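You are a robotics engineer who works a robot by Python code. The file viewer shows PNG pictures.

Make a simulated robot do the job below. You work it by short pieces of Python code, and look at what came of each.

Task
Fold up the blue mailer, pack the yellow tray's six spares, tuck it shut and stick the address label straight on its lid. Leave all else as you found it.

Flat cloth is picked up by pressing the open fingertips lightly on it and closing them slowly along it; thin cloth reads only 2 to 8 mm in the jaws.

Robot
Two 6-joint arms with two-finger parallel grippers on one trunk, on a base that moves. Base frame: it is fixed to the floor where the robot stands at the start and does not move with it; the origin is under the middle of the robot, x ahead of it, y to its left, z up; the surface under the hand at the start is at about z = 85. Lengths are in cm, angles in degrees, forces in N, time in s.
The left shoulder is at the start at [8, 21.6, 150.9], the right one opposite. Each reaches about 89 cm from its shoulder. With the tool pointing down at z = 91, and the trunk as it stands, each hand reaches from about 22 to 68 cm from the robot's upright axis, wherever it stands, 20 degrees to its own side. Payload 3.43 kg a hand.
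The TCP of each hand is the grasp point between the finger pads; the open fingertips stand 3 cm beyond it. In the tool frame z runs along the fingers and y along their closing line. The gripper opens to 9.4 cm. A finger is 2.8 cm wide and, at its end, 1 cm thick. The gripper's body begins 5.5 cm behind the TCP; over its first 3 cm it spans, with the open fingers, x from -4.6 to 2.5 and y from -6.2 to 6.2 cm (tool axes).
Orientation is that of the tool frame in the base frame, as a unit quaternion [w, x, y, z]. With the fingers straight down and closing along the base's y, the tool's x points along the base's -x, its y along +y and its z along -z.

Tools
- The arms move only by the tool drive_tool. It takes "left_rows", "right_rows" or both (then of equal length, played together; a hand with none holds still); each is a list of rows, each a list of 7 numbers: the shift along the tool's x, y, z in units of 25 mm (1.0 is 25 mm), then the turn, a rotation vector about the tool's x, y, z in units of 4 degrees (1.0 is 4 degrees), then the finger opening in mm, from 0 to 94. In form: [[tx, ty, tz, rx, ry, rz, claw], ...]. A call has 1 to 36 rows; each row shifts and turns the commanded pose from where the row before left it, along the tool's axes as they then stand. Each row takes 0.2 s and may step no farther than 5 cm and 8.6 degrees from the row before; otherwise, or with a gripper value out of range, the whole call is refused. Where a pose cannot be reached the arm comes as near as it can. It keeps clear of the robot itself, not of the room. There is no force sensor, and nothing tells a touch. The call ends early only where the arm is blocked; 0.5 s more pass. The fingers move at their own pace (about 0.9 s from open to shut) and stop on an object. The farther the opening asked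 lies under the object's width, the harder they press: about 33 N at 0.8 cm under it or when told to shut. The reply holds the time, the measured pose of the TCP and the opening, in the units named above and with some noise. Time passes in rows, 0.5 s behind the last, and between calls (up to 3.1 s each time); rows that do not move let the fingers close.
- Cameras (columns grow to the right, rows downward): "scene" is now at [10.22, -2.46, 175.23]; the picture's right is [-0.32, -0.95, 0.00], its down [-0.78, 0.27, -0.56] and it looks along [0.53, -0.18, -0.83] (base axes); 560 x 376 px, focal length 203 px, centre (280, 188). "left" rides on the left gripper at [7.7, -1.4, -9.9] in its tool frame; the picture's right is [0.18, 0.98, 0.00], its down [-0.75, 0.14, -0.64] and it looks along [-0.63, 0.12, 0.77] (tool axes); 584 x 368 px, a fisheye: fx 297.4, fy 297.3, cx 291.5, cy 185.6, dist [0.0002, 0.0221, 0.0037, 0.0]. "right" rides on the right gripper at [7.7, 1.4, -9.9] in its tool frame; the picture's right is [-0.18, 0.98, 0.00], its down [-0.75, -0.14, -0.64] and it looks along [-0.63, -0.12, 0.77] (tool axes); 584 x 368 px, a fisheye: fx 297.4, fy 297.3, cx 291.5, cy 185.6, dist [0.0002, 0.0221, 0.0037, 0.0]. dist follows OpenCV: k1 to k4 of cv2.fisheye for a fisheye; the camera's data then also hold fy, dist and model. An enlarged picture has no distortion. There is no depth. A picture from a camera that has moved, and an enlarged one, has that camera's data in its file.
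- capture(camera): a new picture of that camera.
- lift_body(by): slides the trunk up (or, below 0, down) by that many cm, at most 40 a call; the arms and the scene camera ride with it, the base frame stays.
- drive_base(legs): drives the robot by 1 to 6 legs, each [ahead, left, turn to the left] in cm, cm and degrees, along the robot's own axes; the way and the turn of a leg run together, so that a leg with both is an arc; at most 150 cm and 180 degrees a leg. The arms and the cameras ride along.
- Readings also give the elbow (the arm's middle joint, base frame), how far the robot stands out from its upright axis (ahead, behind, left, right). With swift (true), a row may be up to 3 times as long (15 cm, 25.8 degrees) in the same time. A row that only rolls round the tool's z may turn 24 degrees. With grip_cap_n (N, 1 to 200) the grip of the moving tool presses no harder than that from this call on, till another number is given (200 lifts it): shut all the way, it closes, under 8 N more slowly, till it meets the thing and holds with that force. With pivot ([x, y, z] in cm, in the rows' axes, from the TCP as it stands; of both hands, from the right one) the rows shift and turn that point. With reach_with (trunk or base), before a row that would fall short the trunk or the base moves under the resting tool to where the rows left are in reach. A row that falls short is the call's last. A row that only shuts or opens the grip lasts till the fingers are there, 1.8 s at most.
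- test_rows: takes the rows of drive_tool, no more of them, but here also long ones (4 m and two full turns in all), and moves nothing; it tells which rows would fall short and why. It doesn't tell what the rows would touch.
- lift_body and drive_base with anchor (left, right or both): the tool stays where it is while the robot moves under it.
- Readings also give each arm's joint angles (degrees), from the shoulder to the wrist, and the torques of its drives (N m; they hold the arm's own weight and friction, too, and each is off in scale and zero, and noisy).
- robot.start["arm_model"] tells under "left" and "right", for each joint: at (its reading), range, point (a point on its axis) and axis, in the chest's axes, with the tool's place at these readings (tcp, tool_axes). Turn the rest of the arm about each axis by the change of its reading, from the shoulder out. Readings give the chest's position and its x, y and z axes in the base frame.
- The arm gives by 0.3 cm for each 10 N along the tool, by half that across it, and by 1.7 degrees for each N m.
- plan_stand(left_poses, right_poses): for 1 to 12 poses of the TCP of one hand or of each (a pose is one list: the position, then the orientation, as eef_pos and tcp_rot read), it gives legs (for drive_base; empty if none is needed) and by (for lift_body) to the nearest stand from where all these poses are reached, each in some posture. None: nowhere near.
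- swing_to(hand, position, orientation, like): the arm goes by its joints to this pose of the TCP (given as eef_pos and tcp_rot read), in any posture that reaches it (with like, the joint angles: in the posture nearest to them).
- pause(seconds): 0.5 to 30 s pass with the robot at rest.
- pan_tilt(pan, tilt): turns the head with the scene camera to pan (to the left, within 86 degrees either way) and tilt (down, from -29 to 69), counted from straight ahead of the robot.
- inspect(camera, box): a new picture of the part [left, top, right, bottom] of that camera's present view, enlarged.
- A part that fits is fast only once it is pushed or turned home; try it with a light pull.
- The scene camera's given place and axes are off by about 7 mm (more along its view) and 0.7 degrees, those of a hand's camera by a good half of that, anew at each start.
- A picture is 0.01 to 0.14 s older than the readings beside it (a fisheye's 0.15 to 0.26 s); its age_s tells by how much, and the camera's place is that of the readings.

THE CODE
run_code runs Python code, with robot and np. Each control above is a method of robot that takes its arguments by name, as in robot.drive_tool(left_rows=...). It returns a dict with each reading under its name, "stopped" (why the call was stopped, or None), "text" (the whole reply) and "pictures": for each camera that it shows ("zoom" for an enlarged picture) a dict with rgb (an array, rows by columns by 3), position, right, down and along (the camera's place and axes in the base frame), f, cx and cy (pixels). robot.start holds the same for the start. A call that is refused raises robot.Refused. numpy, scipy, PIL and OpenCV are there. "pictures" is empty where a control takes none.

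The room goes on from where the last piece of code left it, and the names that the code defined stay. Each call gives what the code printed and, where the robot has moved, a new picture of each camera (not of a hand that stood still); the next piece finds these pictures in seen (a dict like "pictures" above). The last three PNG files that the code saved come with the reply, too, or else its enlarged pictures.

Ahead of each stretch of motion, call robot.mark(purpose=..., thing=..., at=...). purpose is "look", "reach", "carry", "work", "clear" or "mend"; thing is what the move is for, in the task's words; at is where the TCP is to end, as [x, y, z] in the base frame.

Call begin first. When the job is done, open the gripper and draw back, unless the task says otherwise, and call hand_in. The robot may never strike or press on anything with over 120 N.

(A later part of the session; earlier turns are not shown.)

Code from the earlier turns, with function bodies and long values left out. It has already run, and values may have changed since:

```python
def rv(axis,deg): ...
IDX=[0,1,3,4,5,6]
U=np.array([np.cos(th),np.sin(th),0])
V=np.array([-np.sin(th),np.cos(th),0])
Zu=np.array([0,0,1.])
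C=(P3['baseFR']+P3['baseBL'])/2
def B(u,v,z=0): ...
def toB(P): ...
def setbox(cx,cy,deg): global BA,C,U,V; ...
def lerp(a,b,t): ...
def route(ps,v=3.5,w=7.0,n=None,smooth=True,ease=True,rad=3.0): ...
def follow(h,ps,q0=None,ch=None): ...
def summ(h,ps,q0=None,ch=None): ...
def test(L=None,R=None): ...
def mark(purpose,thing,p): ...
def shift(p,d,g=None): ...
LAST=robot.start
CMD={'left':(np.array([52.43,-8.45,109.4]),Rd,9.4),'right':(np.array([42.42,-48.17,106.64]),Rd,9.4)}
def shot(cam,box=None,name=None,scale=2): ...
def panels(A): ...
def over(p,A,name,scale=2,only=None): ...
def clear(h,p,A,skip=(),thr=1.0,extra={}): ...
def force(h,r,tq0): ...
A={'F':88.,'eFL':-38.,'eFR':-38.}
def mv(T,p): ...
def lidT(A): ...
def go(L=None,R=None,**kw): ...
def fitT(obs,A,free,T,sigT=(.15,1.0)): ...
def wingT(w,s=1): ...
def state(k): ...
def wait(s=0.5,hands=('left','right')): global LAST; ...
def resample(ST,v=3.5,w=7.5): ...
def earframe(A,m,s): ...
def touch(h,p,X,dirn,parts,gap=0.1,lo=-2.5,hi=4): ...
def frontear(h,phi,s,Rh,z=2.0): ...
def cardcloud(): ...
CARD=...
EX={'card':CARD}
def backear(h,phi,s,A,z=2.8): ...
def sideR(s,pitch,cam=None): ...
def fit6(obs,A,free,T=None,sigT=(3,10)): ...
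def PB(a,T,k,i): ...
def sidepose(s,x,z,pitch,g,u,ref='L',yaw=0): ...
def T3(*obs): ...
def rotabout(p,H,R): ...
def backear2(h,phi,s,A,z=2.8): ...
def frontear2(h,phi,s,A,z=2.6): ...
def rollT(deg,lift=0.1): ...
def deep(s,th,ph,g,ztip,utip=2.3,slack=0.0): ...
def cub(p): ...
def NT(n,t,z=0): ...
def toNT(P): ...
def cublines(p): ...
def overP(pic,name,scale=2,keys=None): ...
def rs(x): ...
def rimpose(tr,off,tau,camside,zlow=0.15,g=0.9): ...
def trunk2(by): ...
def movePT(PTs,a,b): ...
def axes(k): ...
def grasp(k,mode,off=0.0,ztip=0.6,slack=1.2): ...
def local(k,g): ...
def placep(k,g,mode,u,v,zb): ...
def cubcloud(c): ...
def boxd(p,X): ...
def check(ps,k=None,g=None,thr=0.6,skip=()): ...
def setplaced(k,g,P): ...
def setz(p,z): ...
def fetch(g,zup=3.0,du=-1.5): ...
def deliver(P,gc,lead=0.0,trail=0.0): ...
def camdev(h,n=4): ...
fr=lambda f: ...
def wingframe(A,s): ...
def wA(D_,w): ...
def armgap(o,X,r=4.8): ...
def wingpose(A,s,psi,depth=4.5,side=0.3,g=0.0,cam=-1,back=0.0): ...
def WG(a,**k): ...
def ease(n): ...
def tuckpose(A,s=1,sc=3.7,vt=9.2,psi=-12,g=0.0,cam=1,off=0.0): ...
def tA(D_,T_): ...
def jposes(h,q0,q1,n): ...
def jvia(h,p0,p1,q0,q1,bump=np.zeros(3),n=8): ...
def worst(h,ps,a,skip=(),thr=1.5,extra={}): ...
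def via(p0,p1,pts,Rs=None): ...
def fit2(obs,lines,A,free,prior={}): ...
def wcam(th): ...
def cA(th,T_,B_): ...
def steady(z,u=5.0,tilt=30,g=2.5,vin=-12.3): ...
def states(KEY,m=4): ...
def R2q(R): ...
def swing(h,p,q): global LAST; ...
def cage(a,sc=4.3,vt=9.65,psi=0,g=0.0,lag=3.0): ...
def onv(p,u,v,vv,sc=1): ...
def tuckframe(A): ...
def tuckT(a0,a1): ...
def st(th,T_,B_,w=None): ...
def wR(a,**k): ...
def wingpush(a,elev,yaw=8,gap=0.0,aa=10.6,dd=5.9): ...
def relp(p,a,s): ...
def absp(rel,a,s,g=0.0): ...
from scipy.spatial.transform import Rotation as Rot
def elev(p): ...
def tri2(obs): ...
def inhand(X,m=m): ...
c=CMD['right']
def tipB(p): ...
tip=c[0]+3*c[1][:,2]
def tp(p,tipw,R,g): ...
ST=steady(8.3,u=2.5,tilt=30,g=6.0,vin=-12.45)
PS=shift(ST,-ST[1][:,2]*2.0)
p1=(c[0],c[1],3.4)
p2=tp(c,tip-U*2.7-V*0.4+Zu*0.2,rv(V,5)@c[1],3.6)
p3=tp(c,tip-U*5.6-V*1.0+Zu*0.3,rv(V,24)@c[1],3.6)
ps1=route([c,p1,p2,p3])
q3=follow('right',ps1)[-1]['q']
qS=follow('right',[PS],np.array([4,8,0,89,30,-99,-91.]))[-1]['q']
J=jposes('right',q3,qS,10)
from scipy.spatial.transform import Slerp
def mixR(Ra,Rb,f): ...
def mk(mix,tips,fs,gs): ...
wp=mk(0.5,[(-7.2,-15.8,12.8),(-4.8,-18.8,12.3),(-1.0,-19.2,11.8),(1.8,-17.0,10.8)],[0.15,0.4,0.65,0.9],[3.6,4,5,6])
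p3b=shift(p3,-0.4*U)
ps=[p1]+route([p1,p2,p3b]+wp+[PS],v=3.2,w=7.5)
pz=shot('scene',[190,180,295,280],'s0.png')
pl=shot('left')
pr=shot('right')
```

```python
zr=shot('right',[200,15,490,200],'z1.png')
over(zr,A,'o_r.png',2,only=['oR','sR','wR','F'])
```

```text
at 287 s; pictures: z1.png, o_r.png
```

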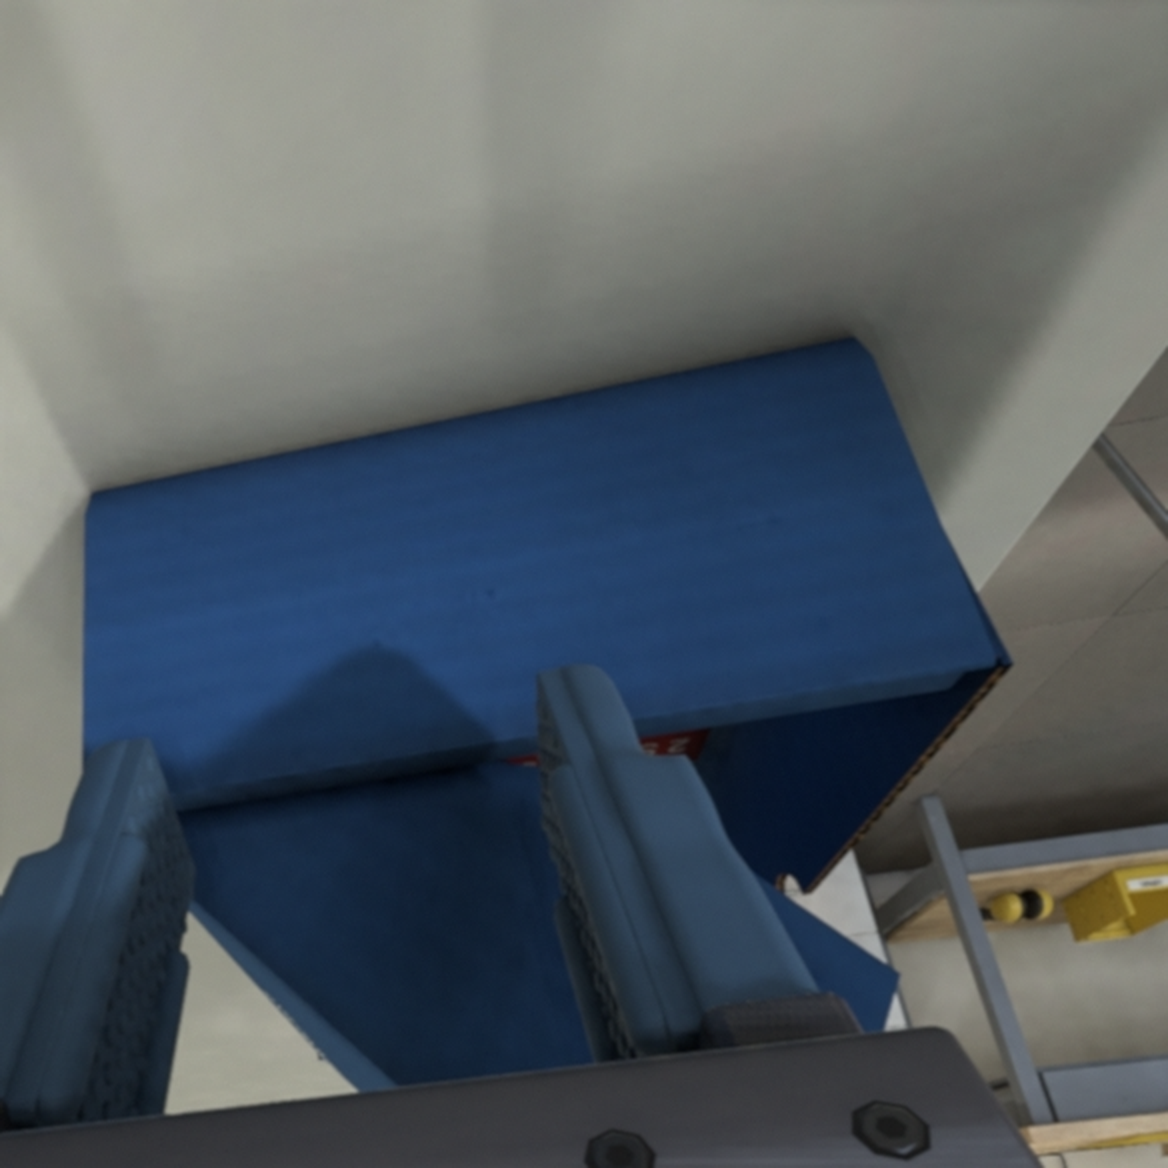

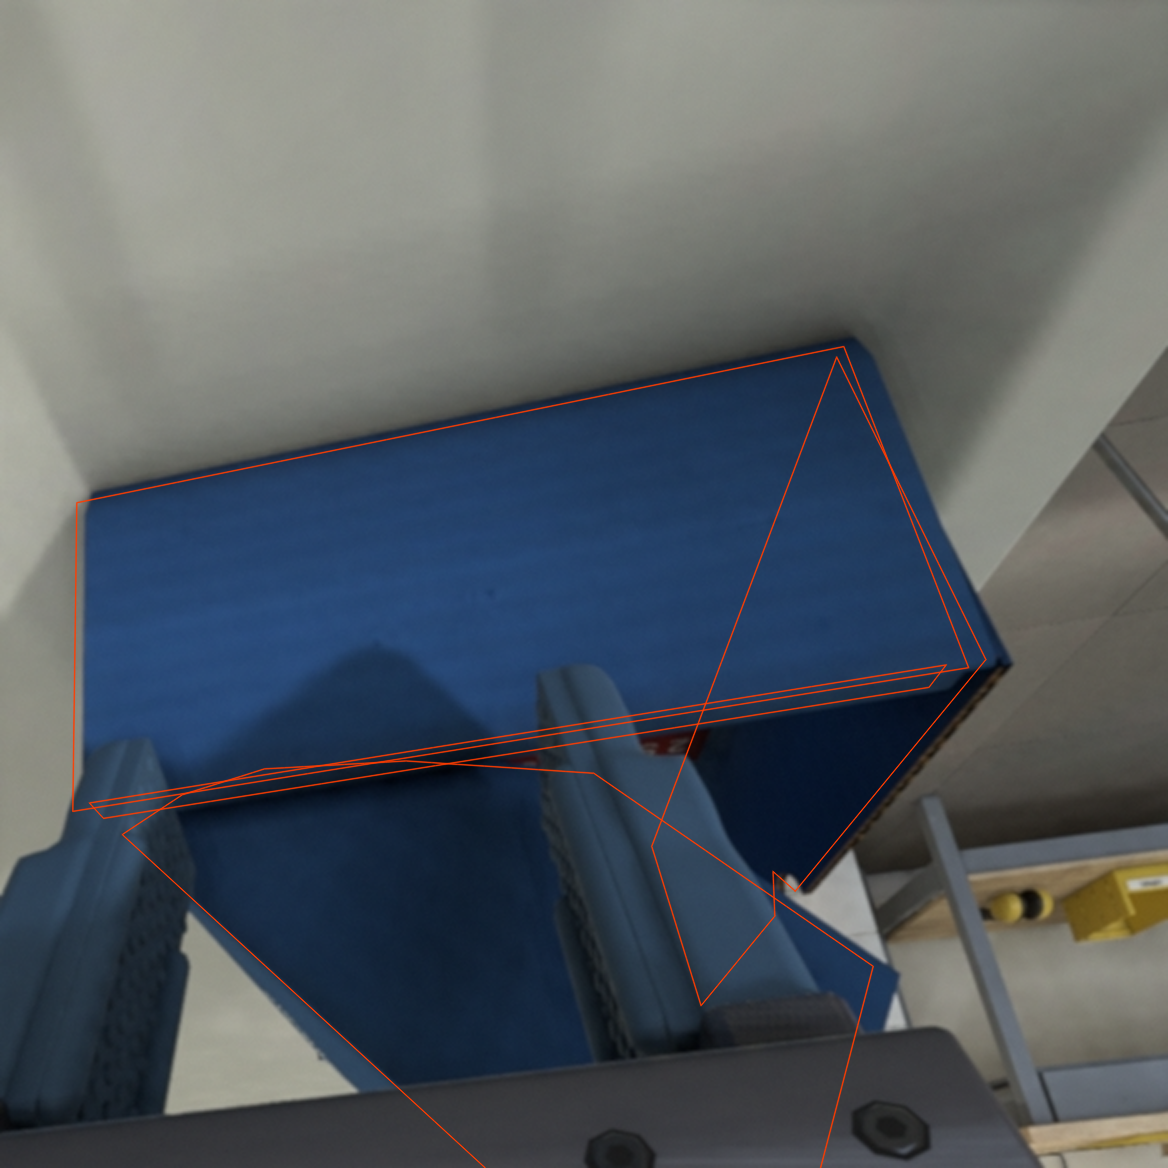

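```python
setbox(*(C[:2]+(-0.22*U)[:2]),BA)
tq0=np.array(LAST['right_joint torques'])[IDX]
ST=steady(7.85,u=2.6,tilt=30,g=6.0,vin=-12.45)
ST0=steady(8.6,u=2.6,tilt=30,g=6.0,vin=-12.5)
ps=[lerp(CMD['right'],ST0,0.55),ST0,lerp(ST0,ST,0.7),ST]
mark('work','mailer, steadied by its right wall',ST[0])
r=go(R=ps)
print('F',force('right',r,tq0))
pz=shot('scene',[190,180,295,280],'s0.png'); pr=shot('right')
over(pz,A,'o_s.png',2); over(pr,A,'o_r.png',2)
```

```text
right B [  2.58 -15.1   10.12] dev [-0.02  0.06  0.37] rot 0.4 open 6.0 tq [ 0.35  6.81  4.03 -0.92  0.82 -0.08]
F [  2.61   0.92 -14.  ]
at 288 s; pictures: scene, right, s0.png, o_s.png, o_r.png
```

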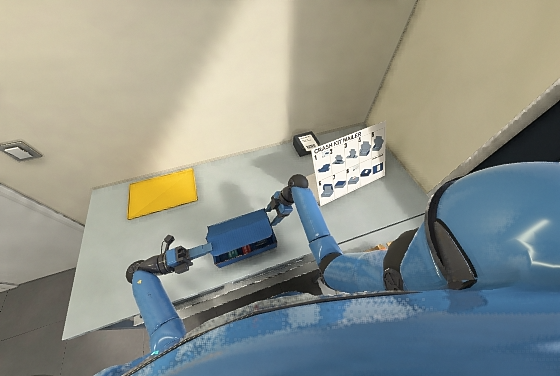

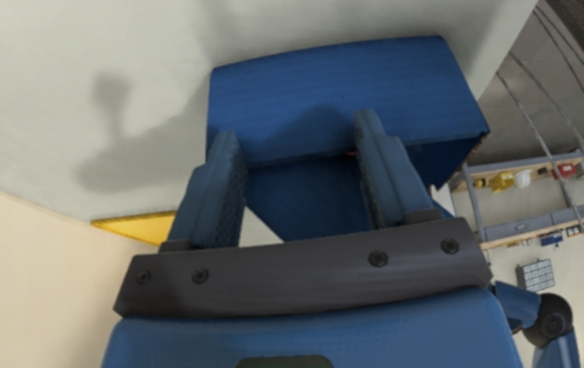

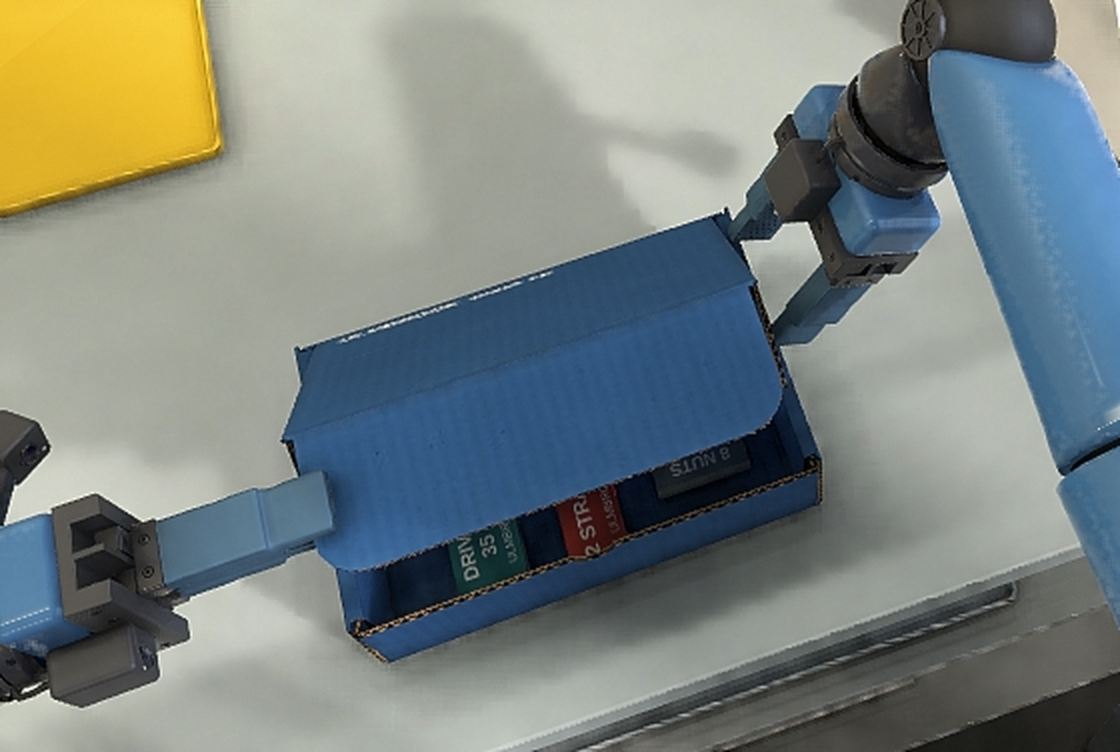

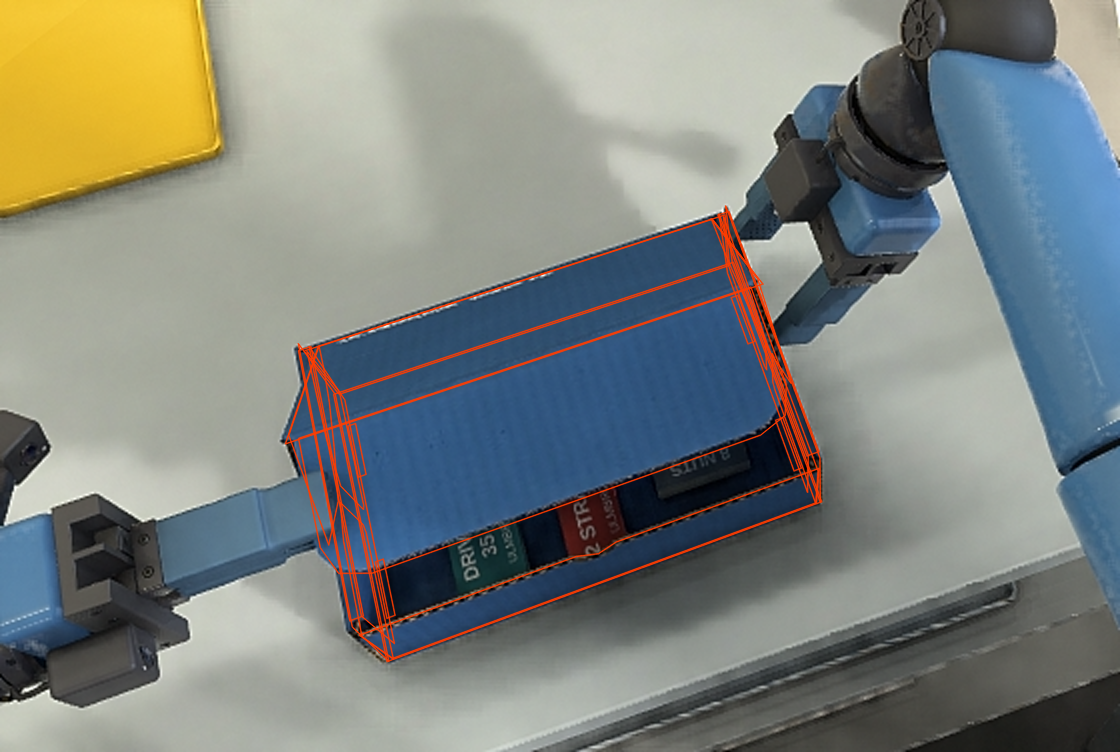

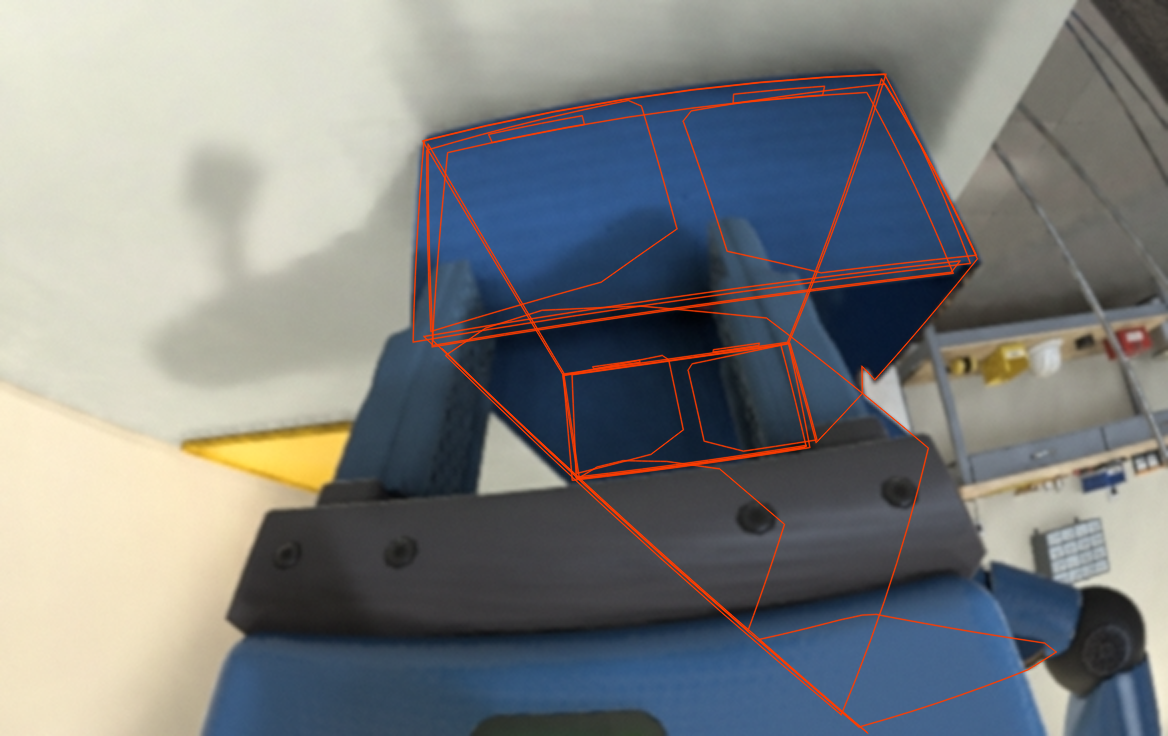

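```python
A0=dict(A); L00=CMD['left']
th0=180-A0['B']-A0['D']
def Lp(a,lag=2.5):
    p=mv(tuckT(A0,a),L00); o,es,en=tuckframe(a)
    return rotabout(p,o+3.8*es,rv(V,-lag*min(1,max(0,a['T']-A0['T'])/25)))
K=np.array([(th0,A0['T'],A0['B']),(45.5,66,93),(41.5,81,92.2),(36.5,95,91),(32.5,101,89.8),(30.5,101.5,89.3)])
sK=np.r_[0,np.cumsum(np.abs(np.diff(K[:,0]-K[:,1])))]; sK/=sK[-1]
fs=ease(15)
SS=[cA(*[np.interp(f,sK,K[:,j]) for j in range(3)]) for f in fs]
psL=[Lp(a) for a in SS]
for a,p in zip(SS,psL):
    print(round(180-a['B']-a['D'],1),round(a['T'],1),round(a['B'],1),tipB(p),elev(p),np.array(panels(a)['T'])[4].round(2),clear('left',p,a,skip=('T',),thr=1.2))
summ('left',psL); test(L=psL)
```

```text
48.5 54.3 93.4 [-6.   9.9 19.4] (-5.9, 0.0, 0.0) [-10.07   9.2   19.2 ] []
47.7 57.5 93.3 [-6.1  9.9 19.1] (-10.3, 0.0, 0.0) [-10.15   9.2   18.55] []
46.7 61.5 93.1 [-6.3  9.9 18.6] (-15.7, 0.0, 0.0) [-10.2    9.2   17.74] []
45.6 65.5 93.0 [-6.4  9.9 18.1] (-21.1, 0.0, 0.0) [-10.19   9.2   16.94] []
44.6 69.4 92.8 [-6.4  9.9 17.7] (-26.5, 0.0, 0.0) [-10.13   9.2   16.16] ['wL/f-u 1.12']
43.5 73.4 92.6 [-6.5  9.9 17.2] (-31.9, 0.0, 0.0) [-10.01   9.2   15.39] ['wL/f- 1.00']
42.5 77.3 92.4 [-6.5  9.9 16.8] (-37.3, 0.0, 0.0) [-9.85  9.2  14.64] ['wL/f- 0.86']
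41.4 81.3 92.2 [-6.5  9.9 16.3] (-42.4, 0.0, 0.0) [-9.63  9.2  13.92] ['wL/f- 0.72']
40.1 85.0 91.9 [-6.5  9.9 15.9] (-47.4, 0.0, 0.0) [-9.4   9.2  13.18] ['wL/f- 0.59']
38.8 88.7 91.5 [-6.4  9.9 15.4] (-52.4, 0.0, 0.0) [-9.13  9.2  12.47] ['wL/f- 0.47']
37.4 92.4 91.2 [-6.4  9.9 14.9] (-57.4, 0.0, 0.0) [-8.81  9.2  11.8 ] ['wL/f- 0.35']
35.9 95.9 90.8 [-6.3  9.9 14.5] (-62.5, 0.0, 0.0) [-8.48  9.2  11.12] ['wL/f- 0.23']
33.9 98.9 90.2 [-6.3  9.9 13.9] (-67.5, 0.0, 0.0) [-8.16  9.2  10.37] ['wL/f- 0.12']
32.1 101.1 89.7 [-6.3  9.9 13.4] (-71.5, 0.0, 0.0) [-7.9   9.2   9.75] ['wL/f- 0.04']
30.5 101.5 89.3 [-6.4  9.9 12.9] (-73.5, 0.0, 0.0) [-7.84  9.2   9.28] ['wL/f- 0.03']
left 15 rows err 0.01 margin 2@2 dq 6 elbowz 113 wristz 98 minJ6 112 q@ [ 25.  -3.  81. -95. 113. -28.] qend [  25.    1.   66. -100.  112.  -98.]
every row is in reach
at 288 s; pictures: scene
```

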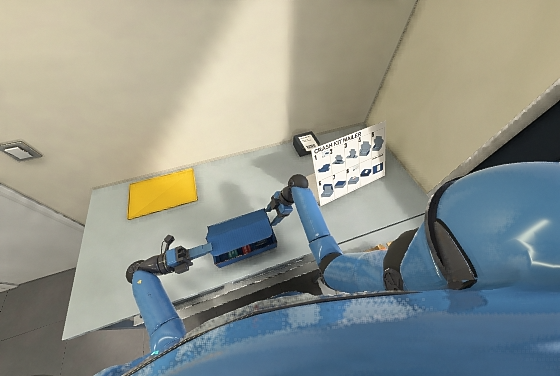

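```python
tqL0=np.array(LAST['left_joint torques'])[IDX]
mark('work','tuck flap of the mailer',psL[-1][0])
r=go(L=psL[:13])
a=SS[12]
pz=shot('scene',[190,180,295,280],'s0.png'); pl=shot('left'); pr=shot('right')
over(pz,a,'o_s.png',2); over(pr,a,'o_r.png',2); over(pl,a,'o_l.png',2)
```

```text
left B [-6.75 13.04 13.7 ] dev [-0.42  0.11 -0.17] rot 0.8 open 0.27 tq [-2.29  8.77  7.1   1.45  0.22 -0.42]
at 291 s; pictures: scene, left, o_s.png, o_r.png, o_l.png
```

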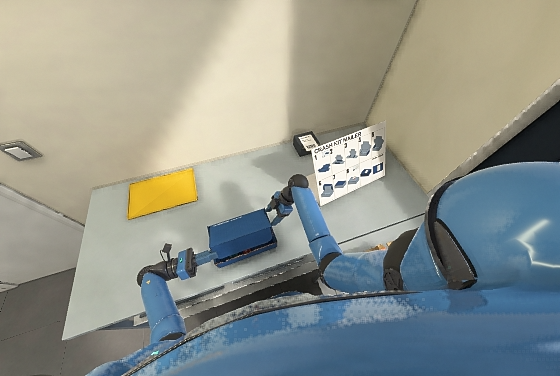

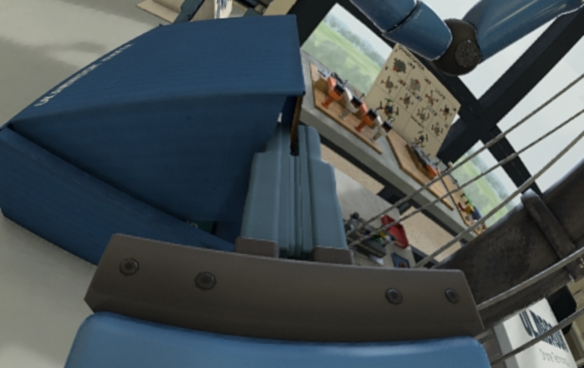

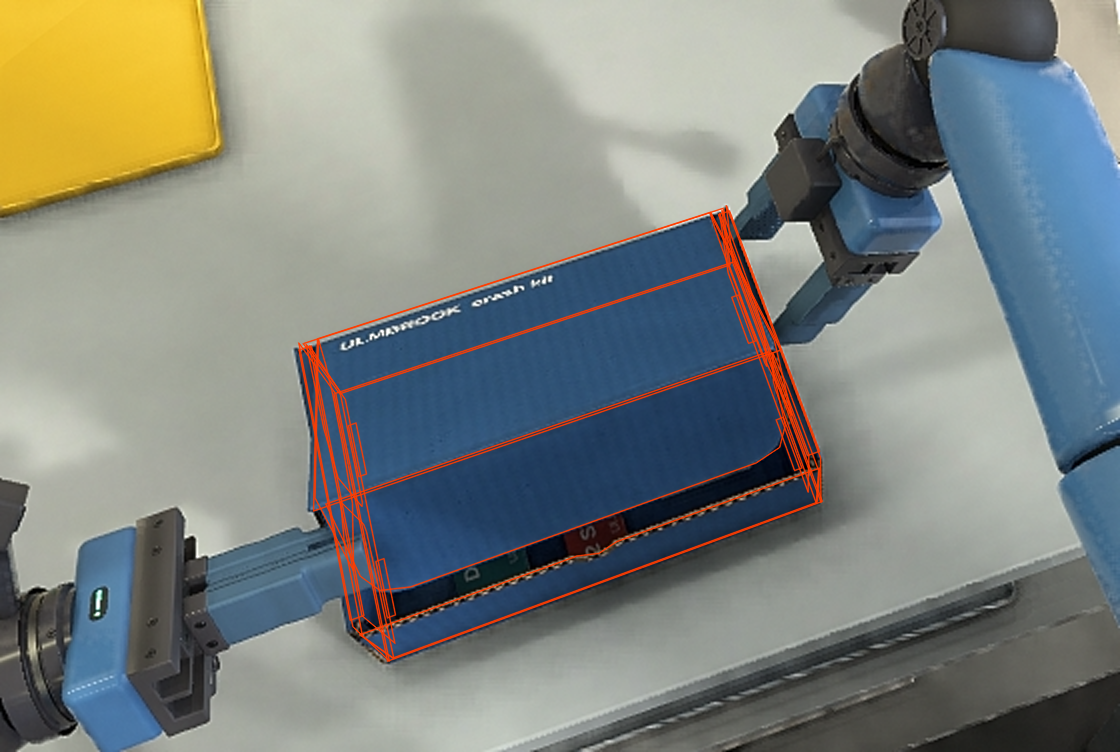

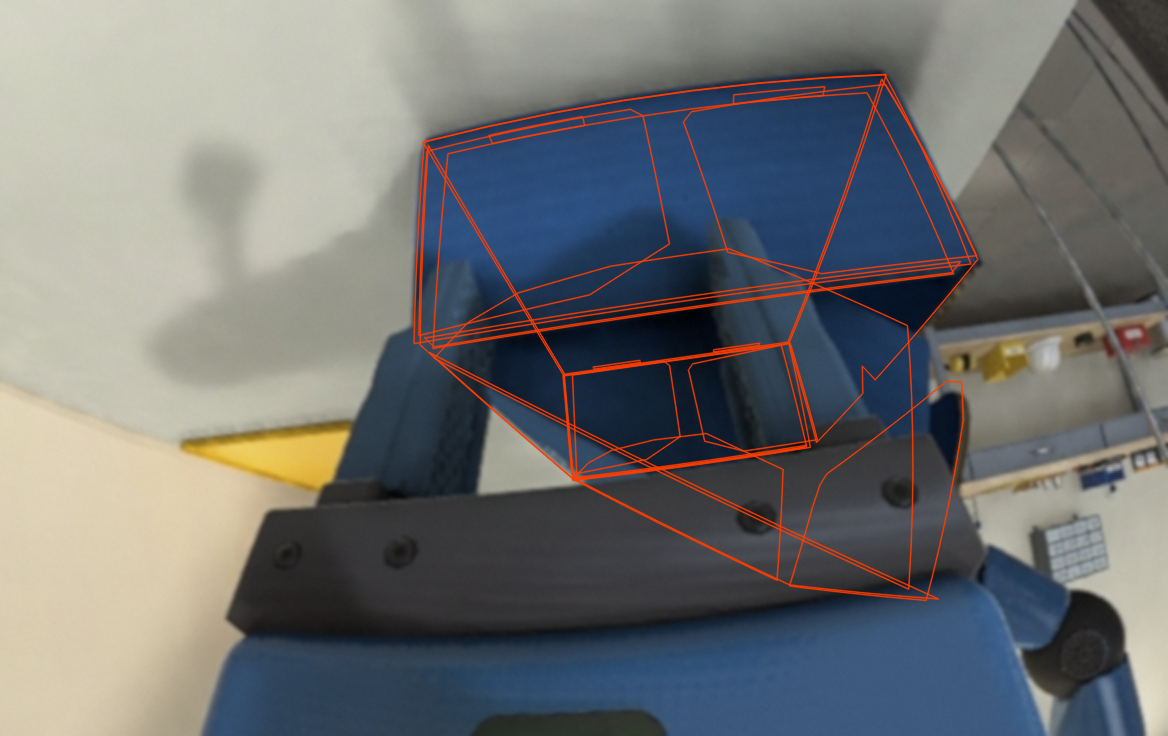

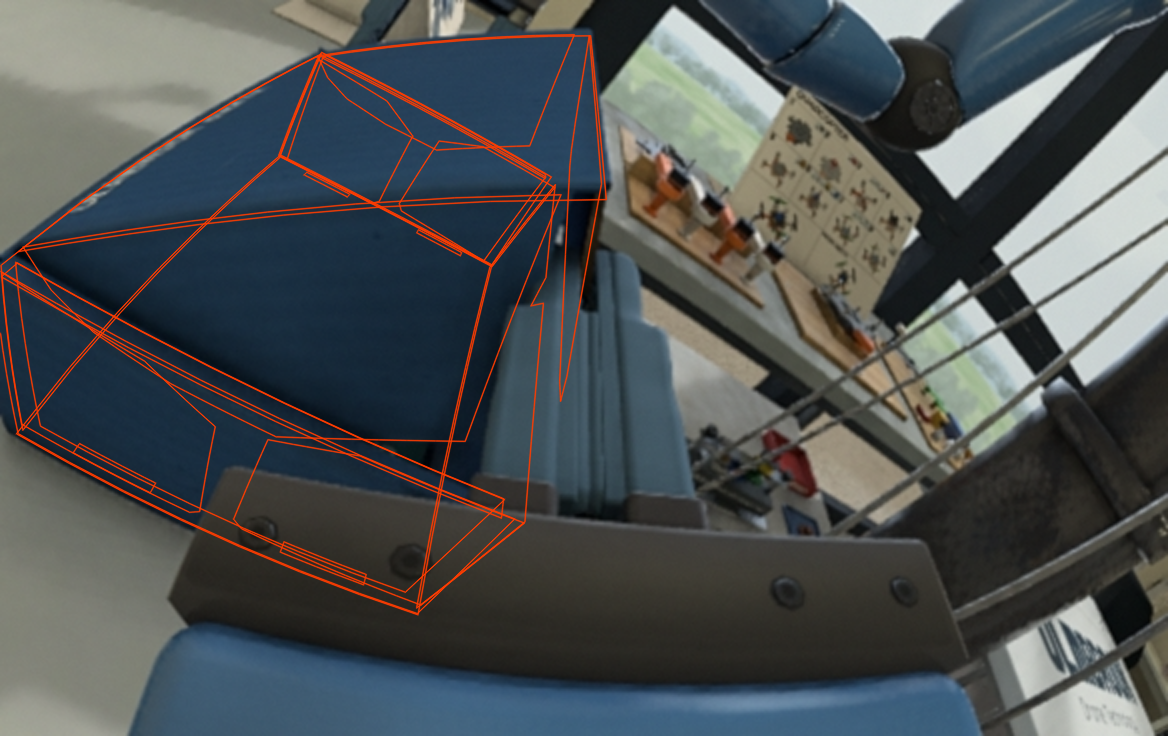

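```python
zl=shot('left',[230,70,350,190],'z1.png')
zr=shot('right',[400,110,520,230],'z2.png')
zs=shot('scene',[205,200,280,275],'z3.png')
```

```text
at 291 s; pictures: z1.png, z2.png, z3.png
```

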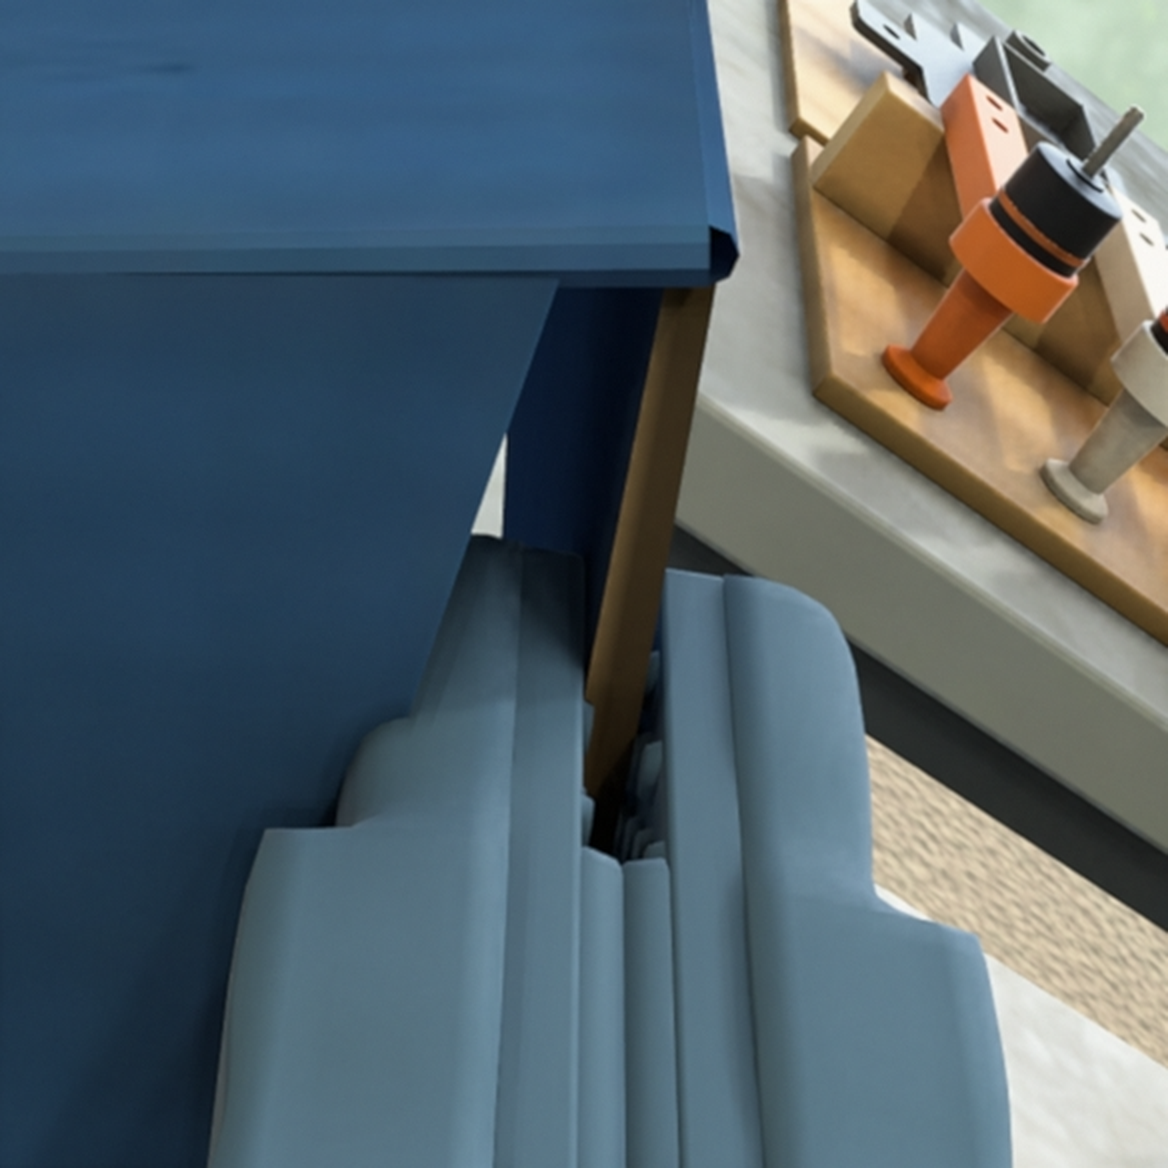

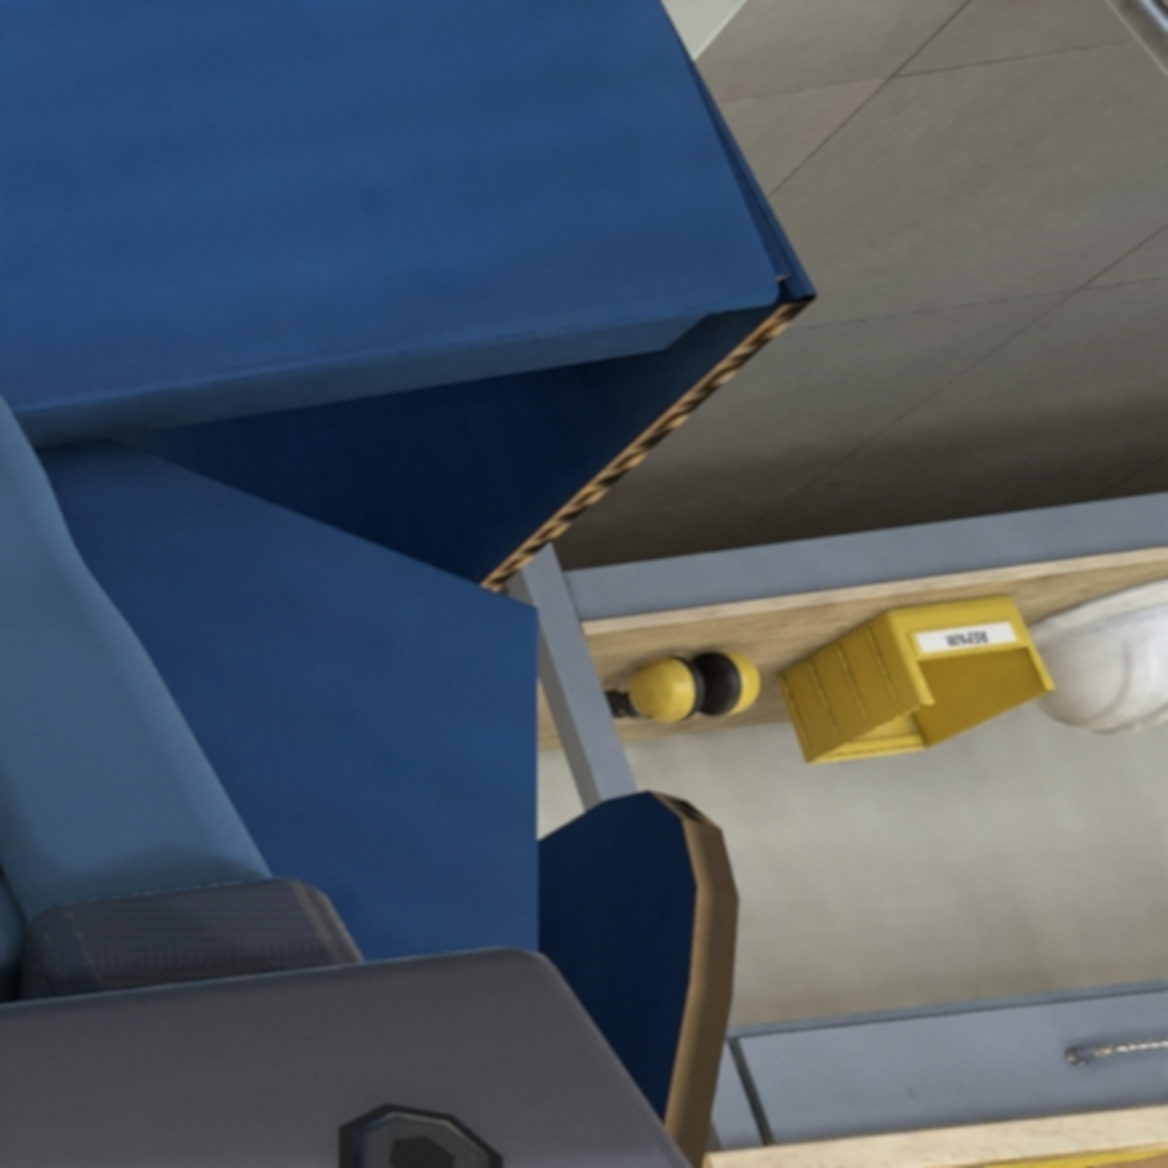

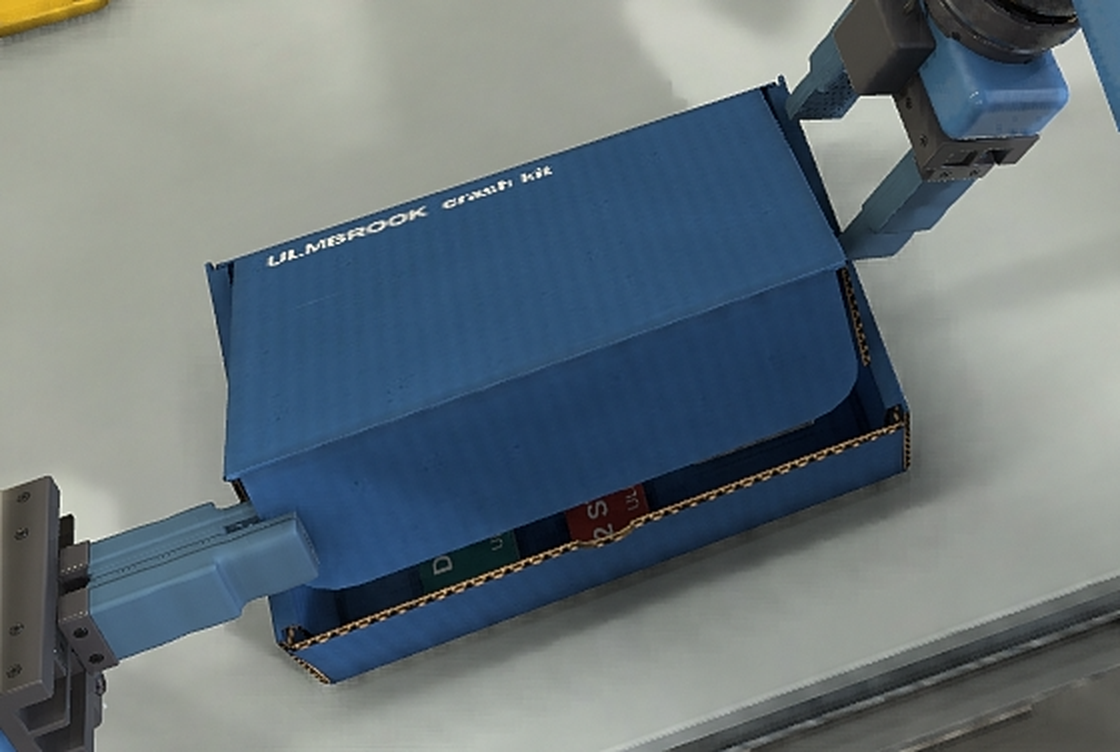

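```python
A.update({k:SS[12][k] for k in ['B','D','T','wL','wR']})
keep=(C.copy(),BA)
obs=[(zs,2,[('D',2,226,474),('D',1,848,262),('D',0,762,90),('D',3,234,262),('F',5,293,649),('F',6,330,682),('F',1,906,424),('F',0,908,468),('oL',2,207,265),('oR',2,781,77)]),
     (zr,2,[('F',1,803,300),('wR',5,537,608),('T',3,605,802)]),
     (zl,2,[('D',2,722,255),('wL',6,558,280)])]
lines=[(0,'T',3,4,400,573),(0,'T',3,4,800,423),(1,'T',3,4,542,838),(1,'F',1,2,490,585),(1,'T',0,1,690,1140),(1,'T',0,1,713,960),(2,'D',2,3,5,252),(2,'T',6,7,635,640)]
s=fit2(obs,lines,A,['B','D','F','T'],{'F':(86.3,1.0)})
print(s.fun.round(1))
P=panels(A); print(180-A['B']-A['D'],np.array(P['T'])[[3,0]].round(2),np.array(P['F'])[1].round(2))
over(zs,A,'o_s.png',2,only=['T','F','D']); over(zr,A,'o_r.png',2,only=['T','F','wR','sR'])
for vv in (-11.15,-10.6,-9.2): print(vv,[toB(onv(zr,*uv,vv,2)).round(2) for uv in [(715,890),(700,825),(660,795),(605,802)]])
print(toB(onv(zr,790,305,-12.6,2)).round(2))
```

```text
pose [ 53.13  -8.08 -10.13] moved [-0.09 -0.   -0.78  0.07] +- [0.15 0.18 0.4 ] {'B': (93.1, 0.8), 'D': (51.1, 0.8), 'F': (86.8, 0.7), 'T': (104.2, 0.5)} maxres 16.8
[ -0.5   3.5   1.7   1.1   0.1   0.3   0.5   0.6  -0.8  -0.1   2.3   0.1  -0.2  -0.3  -1.5   1.2   0.7  -1.4  -0.2  -0.9  -0.1   0.5   0.3   0.    0.6   1.8
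  -3.3  -2.    0.3   0.1  -2.2   0.5   0.5  -0.6   0.   -0.1  -0.4   0.2   0.2  -0.5   0.1  -0.5  -1.6   0.4  16.8   0.2  -0.6 -14.3   0.3  -0.4  -0.9   0.2
   0.   -0.4   8.2   0.7  -0.   -0.   -0.1  -1.    0.5]
35.795783874672765 [[ -7.86  -9.2   10.63]
 [ -5.2  -11.15  17.32]] [ -8.64 -12.55   7.69]
-11.15 [array([ -7.28, -11.15,  11.99]), array([ -7.34, -11.15,  11.47]), array([ -7.14, -11.15,  11.19]), array([ -6.73, -11.15,  11.2 ])]
-10.6 [array([ -7.6 , -10.6 ,  11.89]), array([ -7.66, -10.6 ,  11.35]), array([ -7.45, -10.6 ,  11.07]), array([ -7.03, -10.6 ,  11.07])]
-9.2 [array([-8.39, -9.2 , 11.63]), array([-8.46, -9.2 , 11.05]), array([-8.23, -9.2 , 10.74]), array([-7.78, -9.2 , 10.75])]
[ -8.43 -12.6    7.86]
at 291 s; pictures: o_s.png, o_r.png
```

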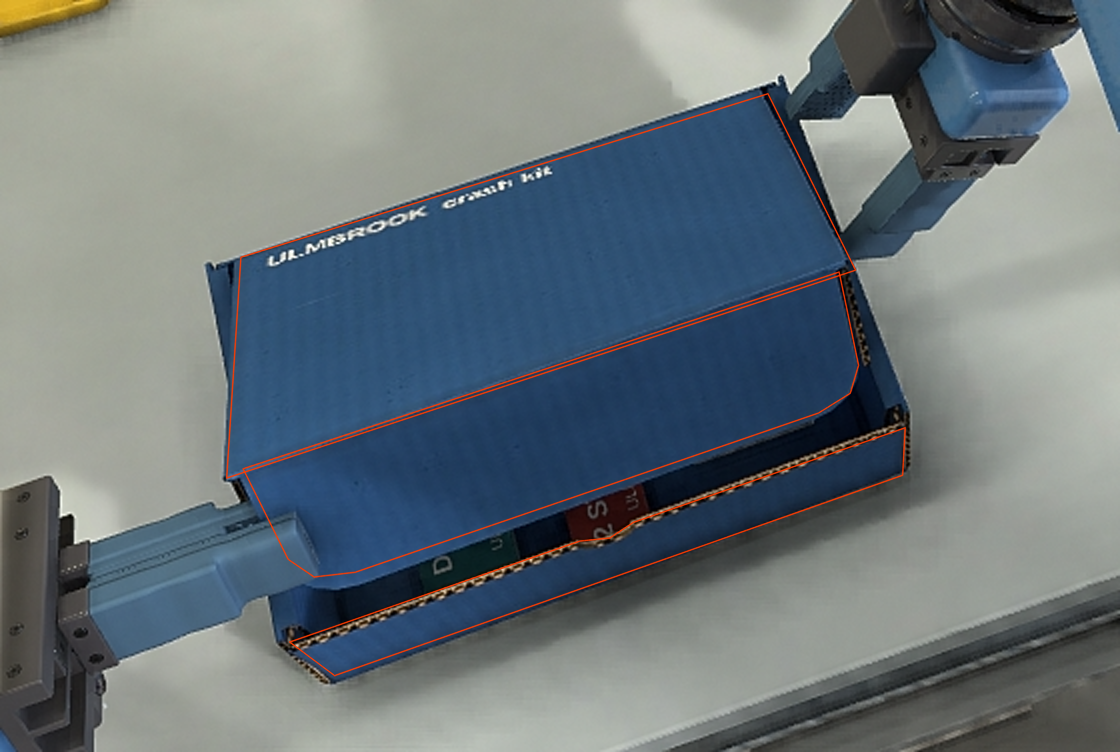

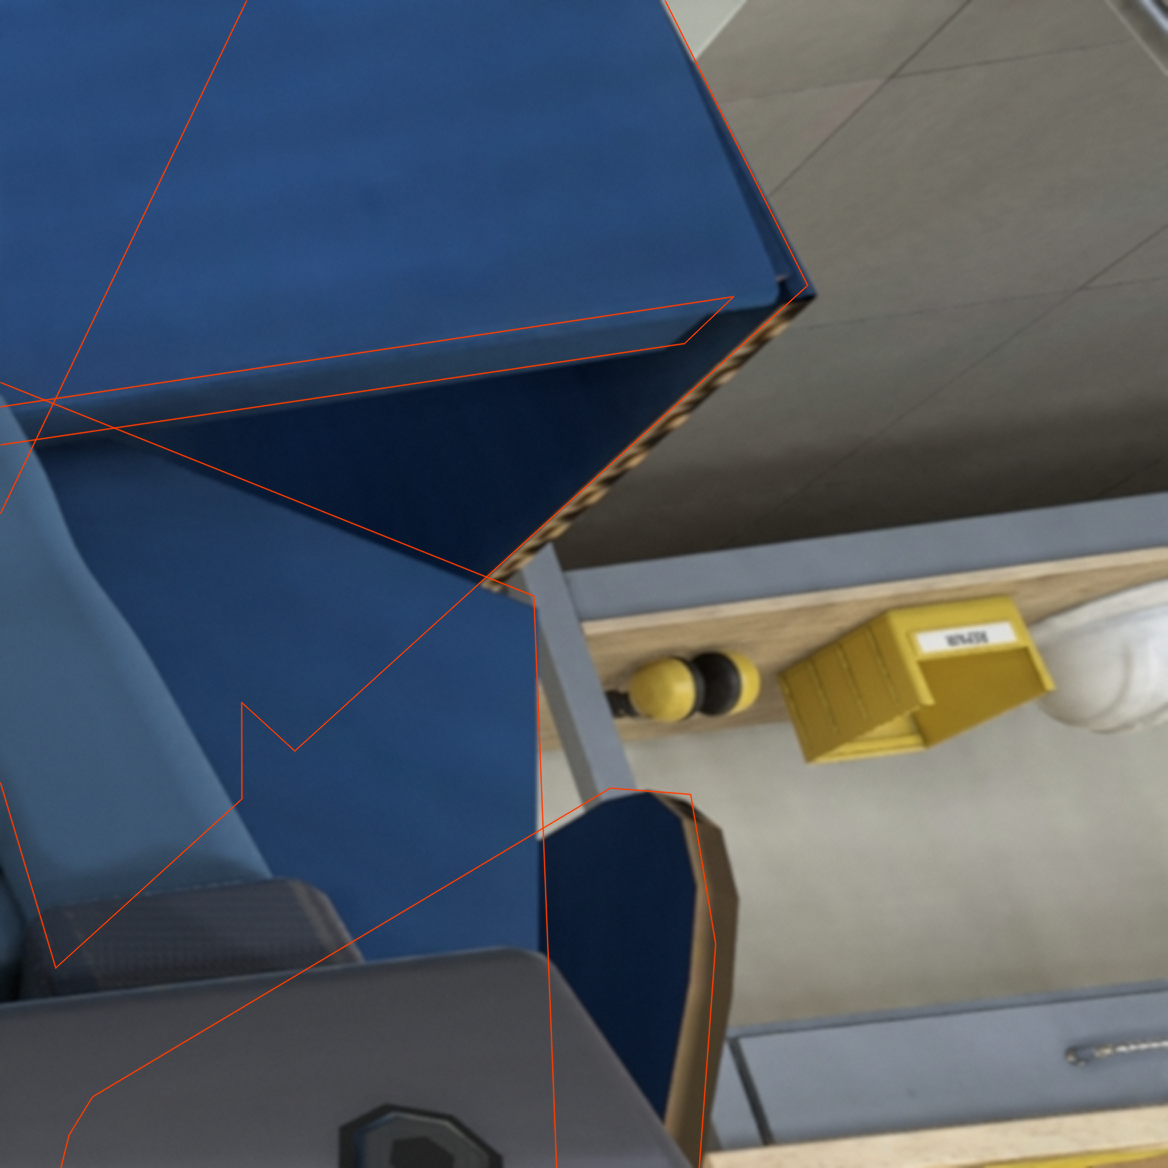

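```python
setbox(*(keep[0][:2]*0.5+C[:2]*0.5),(keep[1]+BA)/2)
a1=cA(34.5,101.5,91.5); L01=CMD['left']
def Lq(a): return mv(tuckT(a1,a),L01)
S2=[cA(*k) for k in [(33.5,101.5,91.1),(31.5,101.4,90.4),(29.3,101.2,89.7),(27.5,101,89.2),(26.7,101,89.0)]]
psL=[Lq(a) for a in S2]
for a,p in zip(S2,psL):
    print(tipB(p),elev(p),np.array(panels(a)['T'])[4].round(2),clear('left',p,a,skip=('T','wL'),thr=1.5))
print(np.array(panels(a1)['T'])[4].round(2))
r=go(L=psL)
zr=shot('right',[400,110,520,230],'z2.png')
zs=shot('scene',[205,200,280,275],'z3.png')
zl=shot('left',[230,70,350,190],'z1.png')
```

```text
[-6.4  9.9 13.6] (-68.5, 0.4, 0.0) [-7.99  9.2  10.12] []
[-6.5  9.9 13.1] (-70.4, 0.4, 0.0) [-7.98  9.2   9.57] []
[-6.6  9.9 12.5] (-72.4, 0.4, 0.0) [-7.96  9.2   8.95] []
[-6.7  9.9 12.1] (-74.0, 0.4, 0.0) [-7.94  9.2   8.44] []
[-6.7  9.9 11.9] (-74.8, 0.4, 0.0) [-7.92  9.2   8.21] []
[-8.   9.2 10.4]
left B [-7.04 13.15 11.78] dev [-0.3   0.25 -0.08] rot 0.6 open 0.23 tq [-2.9   9.16  7.47  1.31  0.01 -0.17]
at 293 s; pictures: scene, left, z2.png, z3.png, z1.png
```

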